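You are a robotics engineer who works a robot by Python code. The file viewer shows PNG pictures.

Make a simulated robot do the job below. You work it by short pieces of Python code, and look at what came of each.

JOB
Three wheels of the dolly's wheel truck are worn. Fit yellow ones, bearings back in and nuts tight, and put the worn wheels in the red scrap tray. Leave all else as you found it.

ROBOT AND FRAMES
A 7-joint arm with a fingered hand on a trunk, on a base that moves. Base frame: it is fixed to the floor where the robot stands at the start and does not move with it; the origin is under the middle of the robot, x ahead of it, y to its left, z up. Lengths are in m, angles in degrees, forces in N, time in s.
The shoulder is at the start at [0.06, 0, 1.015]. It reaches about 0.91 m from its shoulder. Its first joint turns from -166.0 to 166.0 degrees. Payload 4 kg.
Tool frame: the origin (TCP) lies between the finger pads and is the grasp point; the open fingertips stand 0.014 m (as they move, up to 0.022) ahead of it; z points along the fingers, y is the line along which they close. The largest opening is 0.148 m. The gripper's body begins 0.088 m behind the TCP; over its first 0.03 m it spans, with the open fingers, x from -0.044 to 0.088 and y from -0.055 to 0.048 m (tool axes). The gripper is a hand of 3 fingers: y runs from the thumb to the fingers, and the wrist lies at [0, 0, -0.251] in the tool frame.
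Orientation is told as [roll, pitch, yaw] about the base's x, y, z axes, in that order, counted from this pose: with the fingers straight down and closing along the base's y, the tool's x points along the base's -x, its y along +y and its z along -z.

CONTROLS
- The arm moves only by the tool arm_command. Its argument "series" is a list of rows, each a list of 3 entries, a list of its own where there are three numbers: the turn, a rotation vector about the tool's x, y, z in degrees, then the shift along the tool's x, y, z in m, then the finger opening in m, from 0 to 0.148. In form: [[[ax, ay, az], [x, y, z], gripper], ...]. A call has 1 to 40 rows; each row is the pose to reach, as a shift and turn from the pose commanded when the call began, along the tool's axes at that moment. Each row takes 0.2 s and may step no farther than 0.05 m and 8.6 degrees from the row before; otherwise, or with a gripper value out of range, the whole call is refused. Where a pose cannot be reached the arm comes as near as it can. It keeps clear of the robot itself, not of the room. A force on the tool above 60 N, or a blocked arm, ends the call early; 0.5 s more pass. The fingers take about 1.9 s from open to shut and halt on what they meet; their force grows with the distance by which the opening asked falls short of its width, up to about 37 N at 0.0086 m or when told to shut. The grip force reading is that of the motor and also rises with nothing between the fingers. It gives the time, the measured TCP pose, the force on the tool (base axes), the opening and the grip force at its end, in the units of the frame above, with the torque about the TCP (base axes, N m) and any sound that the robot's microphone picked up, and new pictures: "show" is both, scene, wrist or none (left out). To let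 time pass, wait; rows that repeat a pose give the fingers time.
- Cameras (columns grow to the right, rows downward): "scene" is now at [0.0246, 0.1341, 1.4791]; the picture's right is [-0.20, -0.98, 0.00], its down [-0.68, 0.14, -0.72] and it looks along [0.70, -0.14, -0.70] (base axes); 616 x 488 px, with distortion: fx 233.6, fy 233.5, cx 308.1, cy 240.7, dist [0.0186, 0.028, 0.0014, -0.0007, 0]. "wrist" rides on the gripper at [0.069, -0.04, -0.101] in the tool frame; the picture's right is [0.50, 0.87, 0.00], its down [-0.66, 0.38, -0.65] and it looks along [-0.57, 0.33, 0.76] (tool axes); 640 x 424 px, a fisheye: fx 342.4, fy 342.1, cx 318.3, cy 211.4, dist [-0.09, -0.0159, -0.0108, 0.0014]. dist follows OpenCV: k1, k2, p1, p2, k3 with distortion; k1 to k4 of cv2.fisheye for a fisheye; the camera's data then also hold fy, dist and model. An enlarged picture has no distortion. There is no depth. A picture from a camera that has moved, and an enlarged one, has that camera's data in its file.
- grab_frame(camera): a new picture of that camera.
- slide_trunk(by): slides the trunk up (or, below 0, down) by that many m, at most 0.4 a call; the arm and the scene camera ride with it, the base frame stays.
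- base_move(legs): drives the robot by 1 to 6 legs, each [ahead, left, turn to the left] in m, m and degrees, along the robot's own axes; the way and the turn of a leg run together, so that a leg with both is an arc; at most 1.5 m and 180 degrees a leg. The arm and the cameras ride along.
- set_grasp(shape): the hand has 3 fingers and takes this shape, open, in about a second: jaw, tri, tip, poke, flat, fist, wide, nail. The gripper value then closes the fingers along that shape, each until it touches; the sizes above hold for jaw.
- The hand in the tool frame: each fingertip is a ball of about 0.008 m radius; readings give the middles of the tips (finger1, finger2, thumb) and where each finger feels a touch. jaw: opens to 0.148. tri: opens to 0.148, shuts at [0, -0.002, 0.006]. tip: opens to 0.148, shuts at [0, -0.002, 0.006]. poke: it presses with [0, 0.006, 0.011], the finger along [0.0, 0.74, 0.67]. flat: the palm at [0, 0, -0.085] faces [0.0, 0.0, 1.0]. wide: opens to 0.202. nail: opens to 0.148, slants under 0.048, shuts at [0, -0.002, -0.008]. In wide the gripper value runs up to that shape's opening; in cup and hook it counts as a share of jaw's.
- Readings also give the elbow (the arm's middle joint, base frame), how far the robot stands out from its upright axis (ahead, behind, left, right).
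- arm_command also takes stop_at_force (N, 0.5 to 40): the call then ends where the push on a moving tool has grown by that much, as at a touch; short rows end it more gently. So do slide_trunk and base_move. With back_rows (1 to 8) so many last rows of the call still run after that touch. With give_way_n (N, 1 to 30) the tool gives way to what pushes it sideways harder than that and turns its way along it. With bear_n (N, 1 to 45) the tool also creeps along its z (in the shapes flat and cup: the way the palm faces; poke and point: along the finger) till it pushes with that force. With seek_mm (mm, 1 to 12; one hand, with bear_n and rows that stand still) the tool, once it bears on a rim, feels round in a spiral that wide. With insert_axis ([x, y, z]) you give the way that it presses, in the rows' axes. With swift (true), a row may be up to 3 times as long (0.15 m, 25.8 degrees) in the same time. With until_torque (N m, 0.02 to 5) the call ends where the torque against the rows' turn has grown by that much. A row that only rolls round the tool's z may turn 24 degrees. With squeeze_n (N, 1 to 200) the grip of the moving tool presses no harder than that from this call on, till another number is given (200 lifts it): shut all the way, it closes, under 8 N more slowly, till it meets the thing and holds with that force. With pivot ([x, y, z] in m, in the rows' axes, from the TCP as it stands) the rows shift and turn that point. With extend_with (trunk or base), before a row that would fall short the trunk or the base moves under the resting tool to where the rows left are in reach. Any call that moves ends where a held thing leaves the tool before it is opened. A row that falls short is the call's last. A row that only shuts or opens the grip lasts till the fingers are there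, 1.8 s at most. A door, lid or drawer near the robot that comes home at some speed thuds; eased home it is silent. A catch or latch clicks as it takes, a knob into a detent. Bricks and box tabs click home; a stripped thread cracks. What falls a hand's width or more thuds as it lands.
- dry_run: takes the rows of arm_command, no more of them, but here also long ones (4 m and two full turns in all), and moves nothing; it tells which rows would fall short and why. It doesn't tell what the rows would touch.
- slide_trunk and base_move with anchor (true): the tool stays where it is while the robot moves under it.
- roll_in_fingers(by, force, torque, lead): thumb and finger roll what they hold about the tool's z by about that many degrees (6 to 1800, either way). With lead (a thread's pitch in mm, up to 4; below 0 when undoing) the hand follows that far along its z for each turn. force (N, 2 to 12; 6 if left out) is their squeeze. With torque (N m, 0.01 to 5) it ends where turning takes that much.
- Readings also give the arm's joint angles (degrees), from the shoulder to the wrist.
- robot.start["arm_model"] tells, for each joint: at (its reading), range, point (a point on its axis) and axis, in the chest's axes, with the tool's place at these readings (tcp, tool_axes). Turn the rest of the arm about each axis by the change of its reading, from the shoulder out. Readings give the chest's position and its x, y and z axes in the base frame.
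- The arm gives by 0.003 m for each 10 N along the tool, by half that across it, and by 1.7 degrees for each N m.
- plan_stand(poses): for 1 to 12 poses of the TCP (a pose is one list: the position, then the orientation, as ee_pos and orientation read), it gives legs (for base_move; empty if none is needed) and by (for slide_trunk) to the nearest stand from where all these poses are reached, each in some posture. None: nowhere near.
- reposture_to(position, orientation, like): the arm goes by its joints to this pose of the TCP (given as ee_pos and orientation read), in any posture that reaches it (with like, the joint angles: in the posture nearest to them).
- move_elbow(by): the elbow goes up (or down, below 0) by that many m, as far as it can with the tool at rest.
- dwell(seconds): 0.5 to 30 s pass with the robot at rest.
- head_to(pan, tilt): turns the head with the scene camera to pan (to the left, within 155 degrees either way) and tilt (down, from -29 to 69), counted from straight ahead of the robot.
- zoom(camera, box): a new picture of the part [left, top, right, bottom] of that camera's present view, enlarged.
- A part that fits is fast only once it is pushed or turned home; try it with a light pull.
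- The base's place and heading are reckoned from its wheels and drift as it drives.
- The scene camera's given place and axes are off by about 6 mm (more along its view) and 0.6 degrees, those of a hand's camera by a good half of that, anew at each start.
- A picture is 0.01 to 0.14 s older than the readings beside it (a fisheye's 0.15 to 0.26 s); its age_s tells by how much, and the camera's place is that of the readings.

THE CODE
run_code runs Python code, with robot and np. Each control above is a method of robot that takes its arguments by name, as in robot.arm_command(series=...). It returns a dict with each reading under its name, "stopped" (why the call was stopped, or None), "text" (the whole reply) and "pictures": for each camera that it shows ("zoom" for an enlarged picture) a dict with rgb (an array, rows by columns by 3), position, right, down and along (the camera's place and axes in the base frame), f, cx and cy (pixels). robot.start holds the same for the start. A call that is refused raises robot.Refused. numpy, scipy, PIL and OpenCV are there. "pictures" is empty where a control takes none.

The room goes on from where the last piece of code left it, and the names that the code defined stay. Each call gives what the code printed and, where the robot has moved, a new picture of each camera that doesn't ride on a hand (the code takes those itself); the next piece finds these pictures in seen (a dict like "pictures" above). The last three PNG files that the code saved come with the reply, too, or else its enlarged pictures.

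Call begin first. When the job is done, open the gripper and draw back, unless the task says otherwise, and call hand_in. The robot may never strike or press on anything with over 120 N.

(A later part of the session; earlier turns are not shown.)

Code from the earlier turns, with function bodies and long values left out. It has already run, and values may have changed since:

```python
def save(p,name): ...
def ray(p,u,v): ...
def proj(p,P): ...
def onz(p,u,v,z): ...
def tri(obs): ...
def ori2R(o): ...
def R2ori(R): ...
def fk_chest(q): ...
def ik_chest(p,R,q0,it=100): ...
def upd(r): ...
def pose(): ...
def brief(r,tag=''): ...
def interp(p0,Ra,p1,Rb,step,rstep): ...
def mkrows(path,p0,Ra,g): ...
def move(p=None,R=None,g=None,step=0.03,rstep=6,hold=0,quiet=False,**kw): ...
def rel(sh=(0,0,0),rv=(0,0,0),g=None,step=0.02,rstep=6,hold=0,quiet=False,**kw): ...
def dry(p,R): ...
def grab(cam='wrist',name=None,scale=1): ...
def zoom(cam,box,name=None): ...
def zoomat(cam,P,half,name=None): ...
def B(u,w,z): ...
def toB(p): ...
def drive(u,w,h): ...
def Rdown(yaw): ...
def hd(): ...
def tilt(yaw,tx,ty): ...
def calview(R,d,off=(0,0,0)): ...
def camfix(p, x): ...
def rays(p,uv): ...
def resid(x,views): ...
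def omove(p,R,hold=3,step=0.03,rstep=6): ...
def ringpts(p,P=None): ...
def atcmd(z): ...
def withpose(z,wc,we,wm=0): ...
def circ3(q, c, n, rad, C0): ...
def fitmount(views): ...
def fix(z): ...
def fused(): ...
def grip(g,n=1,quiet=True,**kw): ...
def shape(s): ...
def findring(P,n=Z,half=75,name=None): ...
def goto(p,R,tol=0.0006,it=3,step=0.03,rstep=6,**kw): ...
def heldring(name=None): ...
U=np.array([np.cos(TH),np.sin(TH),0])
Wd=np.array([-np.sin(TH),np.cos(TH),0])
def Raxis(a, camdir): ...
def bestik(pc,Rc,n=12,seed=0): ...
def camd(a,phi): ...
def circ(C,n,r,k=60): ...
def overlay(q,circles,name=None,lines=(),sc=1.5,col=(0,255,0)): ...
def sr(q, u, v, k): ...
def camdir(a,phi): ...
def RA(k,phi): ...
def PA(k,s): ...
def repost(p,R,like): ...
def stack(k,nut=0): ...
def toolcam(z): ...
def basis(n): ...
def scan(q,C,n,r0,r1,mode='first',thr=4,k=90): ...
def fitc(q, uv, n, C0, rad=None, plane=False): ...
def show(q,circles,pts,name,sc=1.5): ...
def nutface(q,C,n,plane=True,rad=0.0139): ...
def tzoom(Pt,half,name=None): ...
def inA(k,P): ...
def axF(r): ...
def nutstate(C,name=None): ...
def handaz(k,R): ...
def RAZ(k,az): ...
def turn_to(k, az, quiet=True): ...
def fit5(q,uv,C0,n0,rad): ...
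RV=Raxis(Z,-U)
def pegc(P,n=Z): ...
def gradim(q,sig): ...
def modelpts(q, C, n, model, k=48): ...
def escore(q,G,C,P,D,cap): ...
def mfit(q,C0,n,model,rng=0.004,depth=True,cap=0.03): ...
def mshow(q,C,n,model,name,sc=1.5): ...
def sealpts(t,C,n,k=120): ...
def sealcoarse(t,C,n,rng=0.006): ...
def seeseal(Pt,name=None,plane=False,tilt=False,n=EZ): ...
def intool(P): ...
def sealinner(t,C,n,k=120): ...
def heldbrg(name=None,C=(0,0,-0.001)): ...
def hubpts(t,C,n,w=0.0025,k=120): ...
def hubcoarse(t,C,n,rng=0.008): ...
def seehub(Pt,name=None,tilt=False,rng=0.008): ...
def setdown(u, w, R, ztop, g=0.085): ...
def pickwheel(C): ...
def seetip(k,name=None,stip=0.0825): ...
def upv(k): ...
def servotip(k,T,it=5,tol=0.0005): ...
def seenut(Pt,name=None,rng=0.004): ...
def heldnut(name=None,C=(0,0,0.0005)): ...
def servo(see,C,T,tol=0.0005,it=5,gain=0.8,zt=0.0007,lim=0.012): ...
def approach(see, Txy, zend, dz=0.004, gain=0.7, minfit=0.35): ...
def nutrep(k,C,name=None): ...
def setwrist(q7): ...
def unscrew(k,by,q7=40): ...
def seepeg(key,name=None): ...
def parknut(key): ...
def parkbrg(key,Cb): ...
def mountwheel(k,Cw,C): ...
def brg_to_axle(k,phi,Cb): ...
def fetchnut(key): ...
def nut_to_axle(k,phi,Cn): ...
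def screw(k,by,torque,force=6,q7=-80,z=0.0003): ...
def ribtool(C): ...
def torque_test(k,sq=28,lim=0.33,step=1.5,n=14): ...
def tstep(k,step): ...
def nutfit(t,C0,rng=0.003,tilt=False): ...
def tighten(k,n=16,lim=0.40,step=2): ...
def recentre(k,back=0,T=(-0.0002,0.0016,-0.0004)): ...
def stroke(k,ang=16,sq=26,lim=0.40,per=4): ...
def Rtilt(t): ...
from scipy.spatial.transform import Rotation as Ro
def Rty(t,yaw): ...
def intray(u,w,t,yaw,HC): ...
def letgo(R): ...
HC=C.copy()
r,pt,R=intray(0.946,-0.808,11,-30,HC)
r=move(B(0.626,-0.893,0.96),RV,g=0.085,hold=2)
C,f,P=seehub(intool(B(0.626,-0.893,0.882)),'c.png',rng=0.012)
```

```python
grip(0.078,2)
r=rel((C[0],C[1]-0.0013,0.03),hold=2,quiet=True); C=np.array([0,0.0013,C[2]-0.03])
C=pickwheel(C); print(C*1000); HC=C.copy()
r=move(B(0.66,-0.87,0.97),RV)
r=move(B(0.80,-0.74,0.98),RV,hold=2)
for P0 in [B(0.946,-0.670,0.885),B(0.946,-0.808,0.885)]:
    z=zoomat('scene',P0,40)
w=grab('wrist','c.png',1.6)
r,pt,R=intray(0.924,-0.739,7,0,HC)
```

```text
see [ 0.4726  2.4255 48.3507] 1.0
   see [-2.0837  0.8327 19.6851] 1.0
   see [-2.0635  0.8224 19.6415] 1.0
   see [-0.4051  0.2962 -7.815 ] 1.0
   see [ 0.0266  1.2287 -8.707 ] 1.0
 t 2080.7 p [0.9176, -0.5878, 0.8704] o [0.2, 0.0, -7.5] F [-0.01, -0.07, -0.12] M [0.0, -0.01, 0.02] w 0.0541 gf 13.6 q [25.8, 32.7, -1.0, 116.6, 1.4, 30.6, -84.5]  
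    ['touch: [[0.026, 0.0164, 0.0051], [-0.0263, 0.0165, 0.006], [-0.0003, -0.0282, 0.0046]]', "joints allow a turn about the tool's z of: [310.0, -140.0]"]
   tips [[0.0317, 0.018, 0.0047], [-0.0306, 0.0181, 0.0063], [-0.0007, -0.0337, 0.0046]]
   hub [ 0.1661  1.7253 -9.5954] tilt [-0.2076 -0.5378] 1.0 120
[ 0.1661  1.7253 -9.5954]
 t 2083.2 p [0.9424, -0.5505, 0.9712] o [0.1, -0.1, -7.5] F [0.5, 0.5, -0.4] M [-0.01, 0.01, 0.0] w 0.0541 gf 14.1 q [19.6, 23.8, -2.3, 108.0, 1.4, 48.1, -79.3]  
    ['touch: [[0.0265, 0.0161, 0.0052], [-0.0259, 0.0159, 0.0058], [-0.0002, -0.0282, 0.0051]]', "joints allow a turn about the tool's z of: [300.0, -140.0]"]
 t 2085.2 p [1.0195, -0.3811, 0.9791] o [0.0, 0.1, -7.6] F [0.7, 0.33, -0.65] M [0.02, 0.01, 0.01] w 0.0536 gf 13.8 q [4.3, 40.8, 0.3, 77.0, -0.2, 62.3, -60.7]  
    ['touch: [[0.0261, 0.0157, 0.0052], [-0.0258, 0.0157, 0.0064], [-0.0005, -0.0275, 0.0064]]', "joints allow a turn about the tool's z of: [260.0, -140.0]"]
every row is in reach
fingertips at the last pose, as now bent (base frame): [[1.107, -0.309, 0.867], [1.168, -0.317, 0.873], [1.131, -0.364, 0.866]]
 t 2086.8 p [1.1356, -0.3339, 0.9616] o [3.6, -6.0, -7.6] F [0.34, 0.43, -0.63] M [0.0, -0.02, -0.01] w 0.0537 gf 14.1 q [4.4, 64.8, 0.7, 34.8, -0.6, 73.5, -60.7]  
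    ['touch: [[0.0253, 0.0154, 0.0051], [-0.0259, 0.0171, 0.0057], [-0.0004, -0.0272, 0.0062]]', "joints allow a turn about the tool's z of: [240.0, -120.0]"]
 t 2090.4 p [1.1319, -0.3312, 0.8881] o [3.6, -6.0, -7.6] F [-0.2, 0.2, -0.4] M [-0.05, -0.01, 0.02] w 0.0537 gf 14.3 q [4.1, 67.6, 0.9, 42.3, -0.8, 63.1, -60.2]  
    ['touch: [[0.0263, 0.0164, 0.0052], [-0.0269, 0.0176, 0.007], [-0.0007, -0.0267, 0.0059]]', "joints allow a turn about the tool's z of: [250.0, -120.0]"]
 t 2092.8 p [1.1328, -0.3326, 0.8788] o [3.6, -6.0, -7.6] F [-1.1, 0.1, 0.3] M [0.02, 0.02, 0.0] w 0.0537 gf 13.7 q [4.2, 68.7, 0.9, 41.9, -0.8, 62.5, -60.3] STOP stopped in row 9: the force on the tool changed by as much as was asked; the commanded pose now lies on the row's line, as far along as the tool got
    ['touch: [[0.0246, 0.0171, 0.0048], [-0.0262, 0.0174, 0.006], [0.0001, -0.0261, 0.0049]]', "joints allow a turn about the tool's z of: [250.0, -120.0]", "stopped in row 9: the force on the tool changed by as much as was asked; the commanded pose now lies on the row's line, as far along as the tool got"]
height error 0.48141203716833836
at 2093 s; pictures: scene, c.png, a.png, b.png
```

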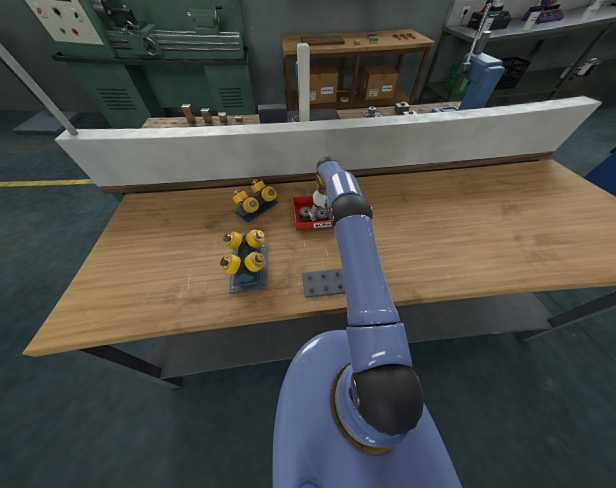

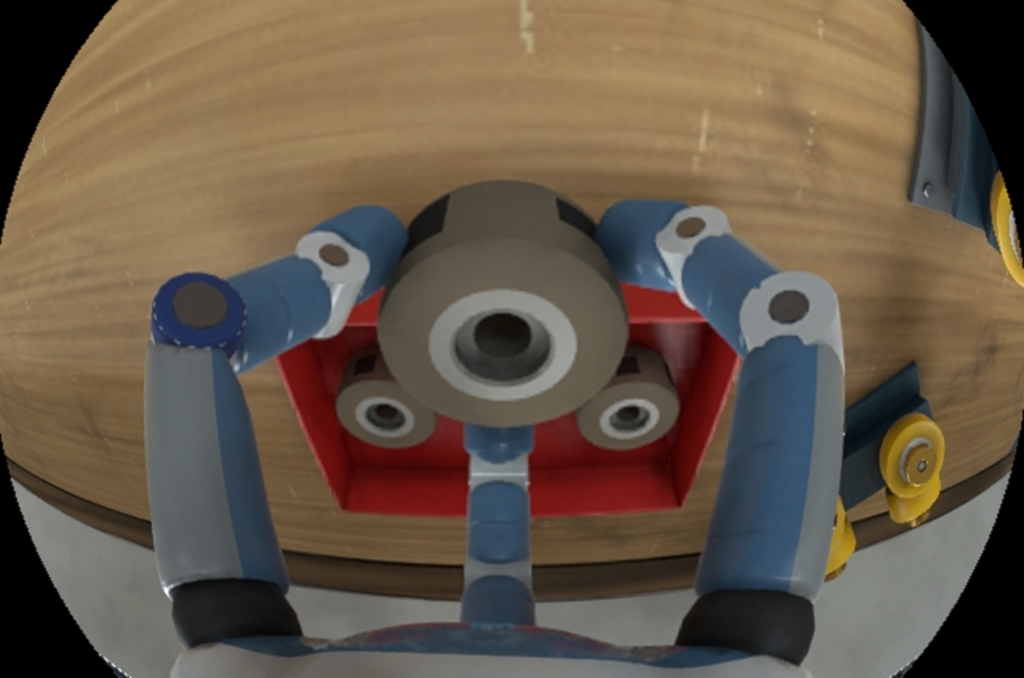

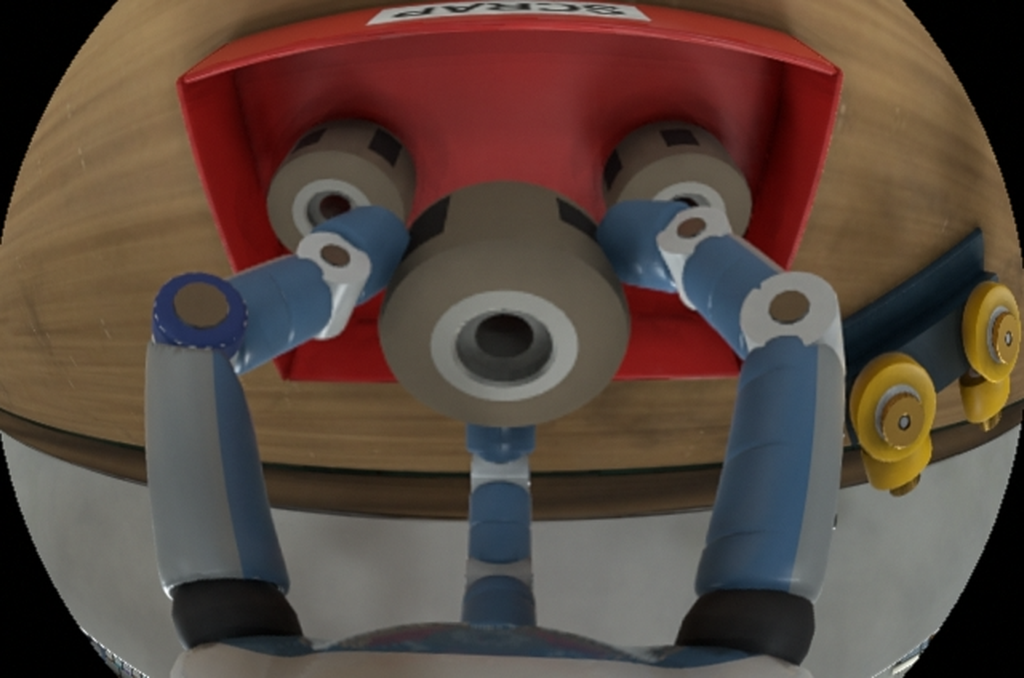

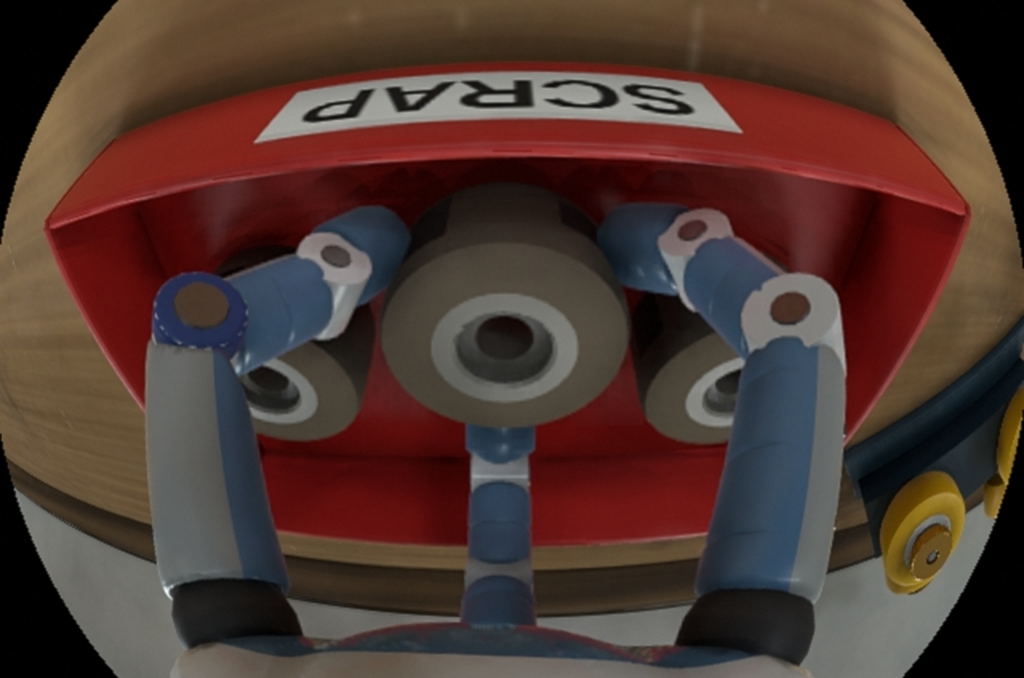

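```python
letgo(R)
r=move(B(0.80,-0.74,1.06),RV,g=0.12,hold=2)
grab('wrist','a.png',1.8)
r=move(B(0.62,-0.50,1.10),RV,g=0.148,hold=2)
grab('wrist','b.png',1.8)
w=grab('wrist')
z=zoomat('wrist',B(0.66,-0.44,0.95),130,'c.png')
```

```text
t 2094.9 p [1.1329, -0.3325, 0.8785] o [3.6, -6.1, -7.6] F [0.26, 0.26, -0.03] M [0.01, 0.02, 0.0] w 0.0674 gf 0.0 q [4.2, 68.7, 0.9, 41.9, -0.8, 62.4, -60.3]  
    ["joints allow a turn about the tool's z of: [250.0, -120.0]"]
   tips [[0.0358, 0.0215, 0.0065], [-0.0358, 0.0208, 0.0062], [0.0002, -0.0408, 0.0062]]
 t 2096.9 p [1.1322, -0.3334, 0.9172] o [3.4, -6.3, -7.9] F [0.1, -0.3, -0.1] M [-0.01, 0.03, 0.03] w 0.0674 gf 0.1 q [4.1, 65.9, 0.8, 40.5, -1.0, 66.6, -59.9]  
    ["joints allow a turn about the tool's z of: [240.0, -120.0]"]
 t 2099.4 p [1.0212, -0.3781, 1.0591] o [0.2, 0.1, -7.8] F [-1.37, 0.03, 0.37] M [0.01, 0.02, 0.0] w 0.1177 gf 0.0 q [5.1, 36.8, 1.6, 69.5, -0.7, 73.7, -60.0]  
    ["joints allow a turn about the tool's z of: [260.0, -130.0]"]
 t 2102.2 p [0.7608, -0.2305, 1.1011] o [0.1, -0.1, -7.3] F [-0.38, 0.26, -0.06] M [0.02, -0.01, -0.02] w 0.1473 gf 0.1 q [-20.0, 14.5, 10.3, 97.1, -2.7, 68.4, -25.9]  
    ["joints allow a turn about the tool's z of: [210.0, -150.0]"]
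at 2102 s; pictures: scene, a.png, b.png, c.png
```

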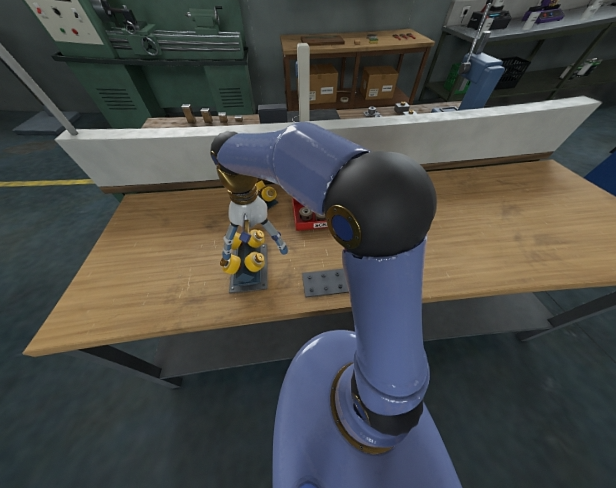

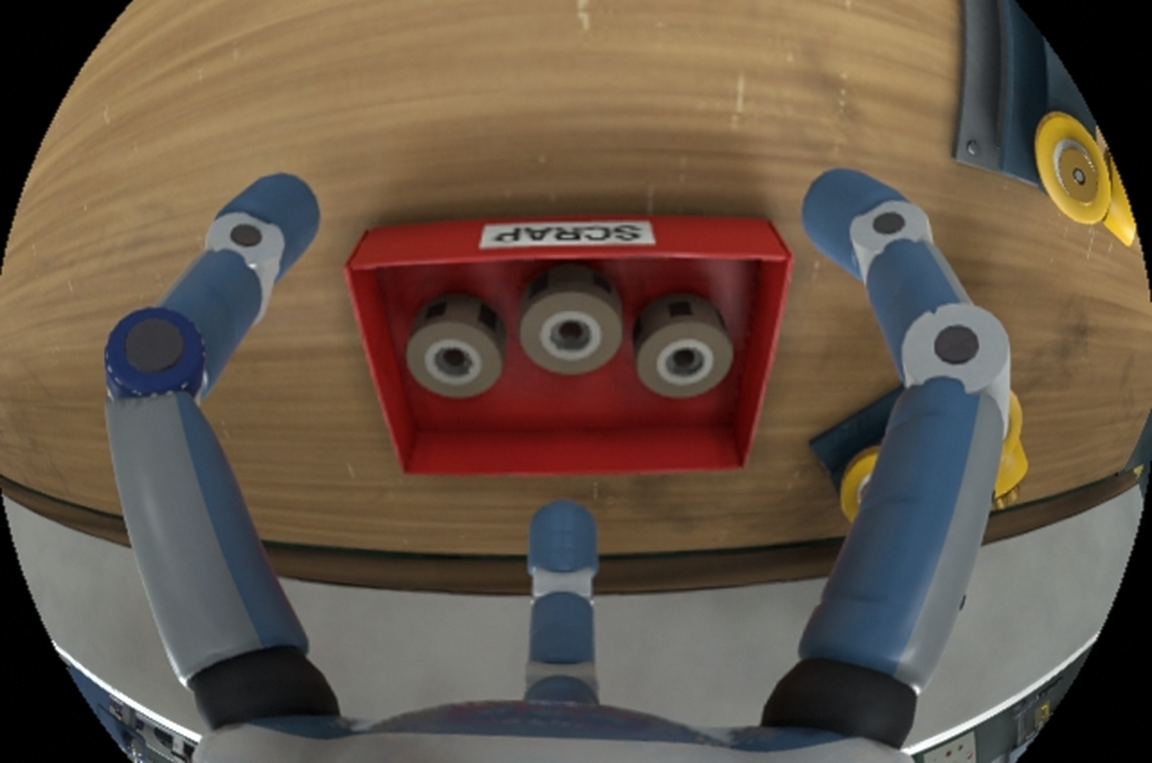

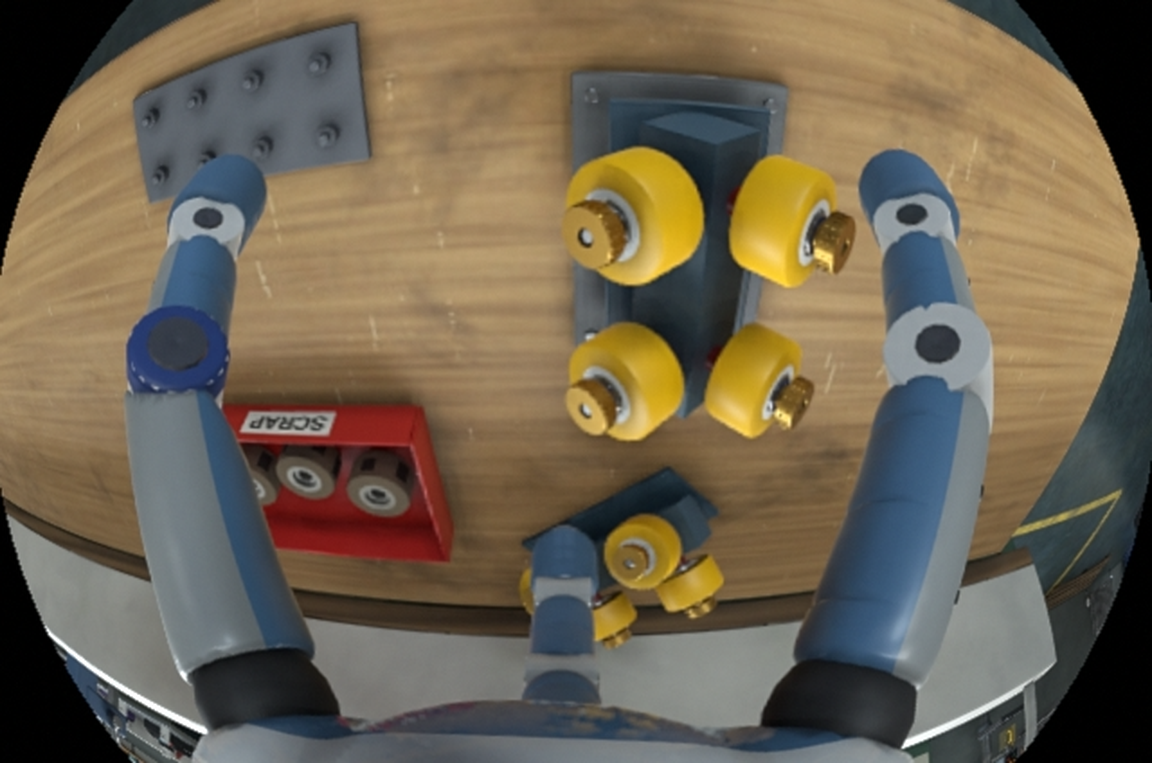

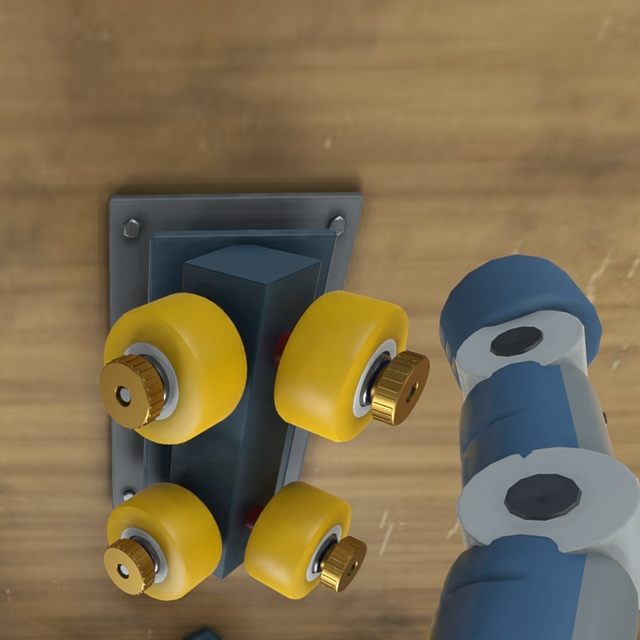

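```python
mid=(PA('NL',0.07)+PA('NR',0.07)+PA('FL',0.07)+PA('FR',0.07))/4; print(toB(mid))
m=toB(mid)
r=move(B(m[0]+0.02,m[1],1.09),RV,hold=2)
z=zoomat('wrist',mid,150,'a.png')
z=zoomat('wrist',(PA('FL',0.06)+PA('FR',0.06))/2,100,'b.png')
r=move(B(0.60,-0.60,1.15),RV)
r=move(B(0.50,-0.98,1.15),RV,hold=2)
r=upd(robot.dwell(seconds=3))
z=zoomat('scene',B(0.78,-0.62,0.88),100,'c.png')
```

```text
[ 0.7019 -0.435   0.9633]
 t 2103.7 p [0.8351, -0.1267, 1.0877] o [-0.2, 0.2, -7.3] F [0.08, 0.65, 0.14] M [-0.02, 0.0, 0.02] w 0.1473 gf 0.2 q [-23.5, 38.5, 9.7, 61.8, -6.0, 80.3, -24.7]  
    ["joints allow a turn about the tool's z of: [220.0, -160.0]"]
 t 2106.1 p [0.7829, -0.3243, 1.1501] o [0.0, 0.1, -7.8] F [0.4, -0.8, -0.1] M [-0.02, 0.0, 0.0] w 0.1473 gf 0.1 q [-10.5, 3.3, 7.5, 102.1, -0.4, 74.6, -38.4]  
    ["joints allow a turn about the tool's z of: [210.0, -130.0]"]
 t 2109.6 p [0.8355, -0.7143, 1.1496] o [0.2, -0.4, -7.6] F [0.44, -0.16, 0.36] M [0.02, -0.02, -0.01] w 0.1473 gf 0.0 q [17.0, -1.4, -30.1, 107.3, -0.5, 73.5, -103.4]  
    ["joints allow a turn about the tool's z of: [270.0, -70.0]"]
at 2113 s; pictures: scene, a.png, b.png, c.png
```

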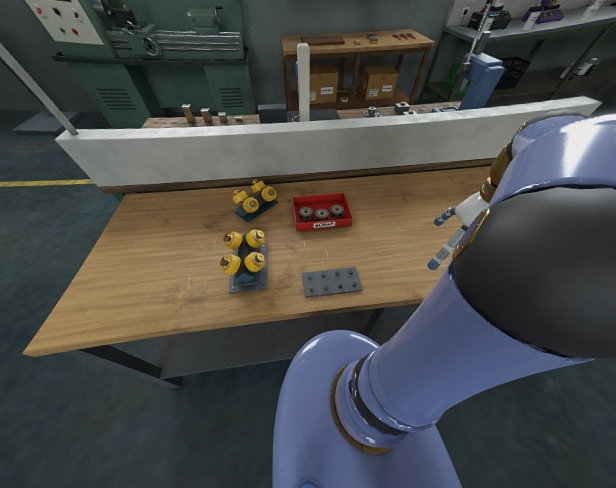

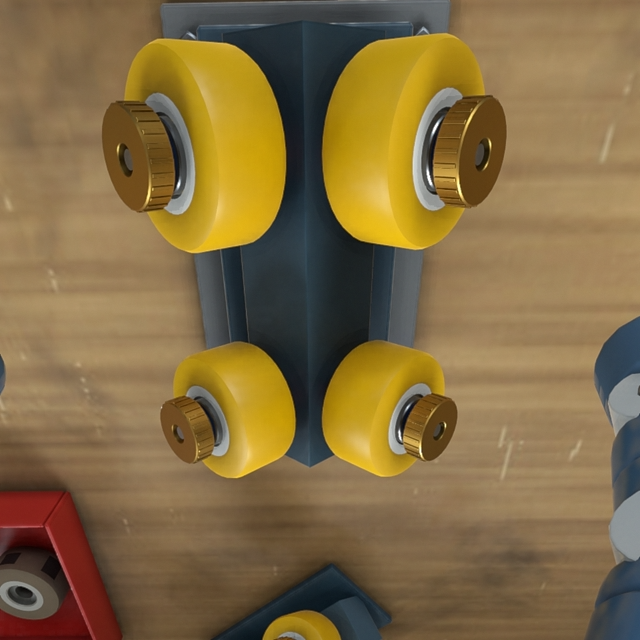

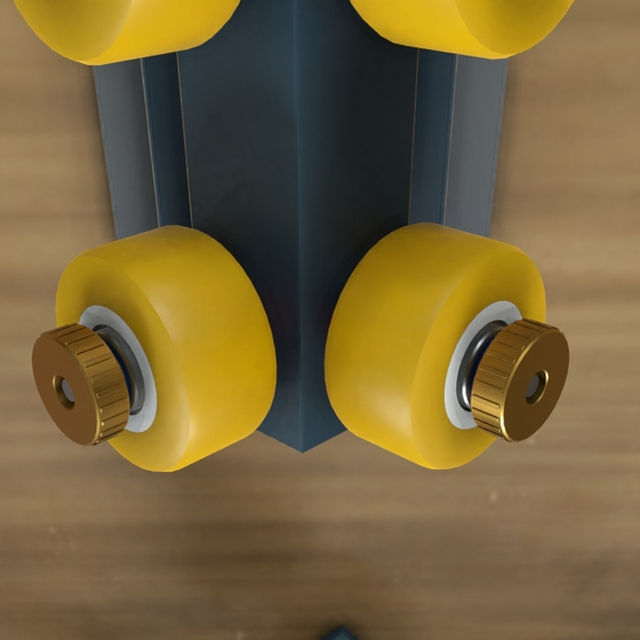

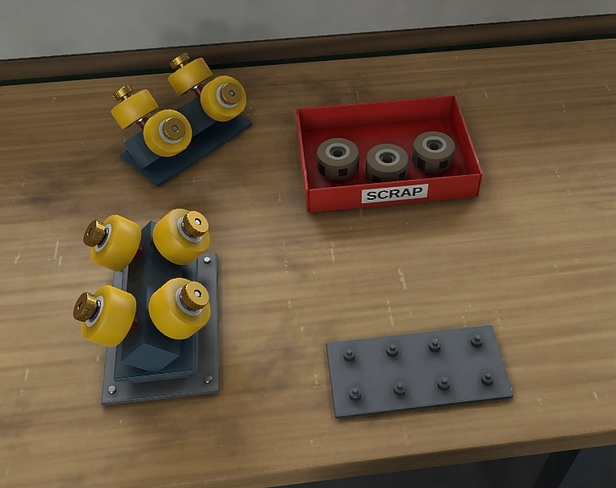

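Request:
hand_in()

```text
Handed in.
```

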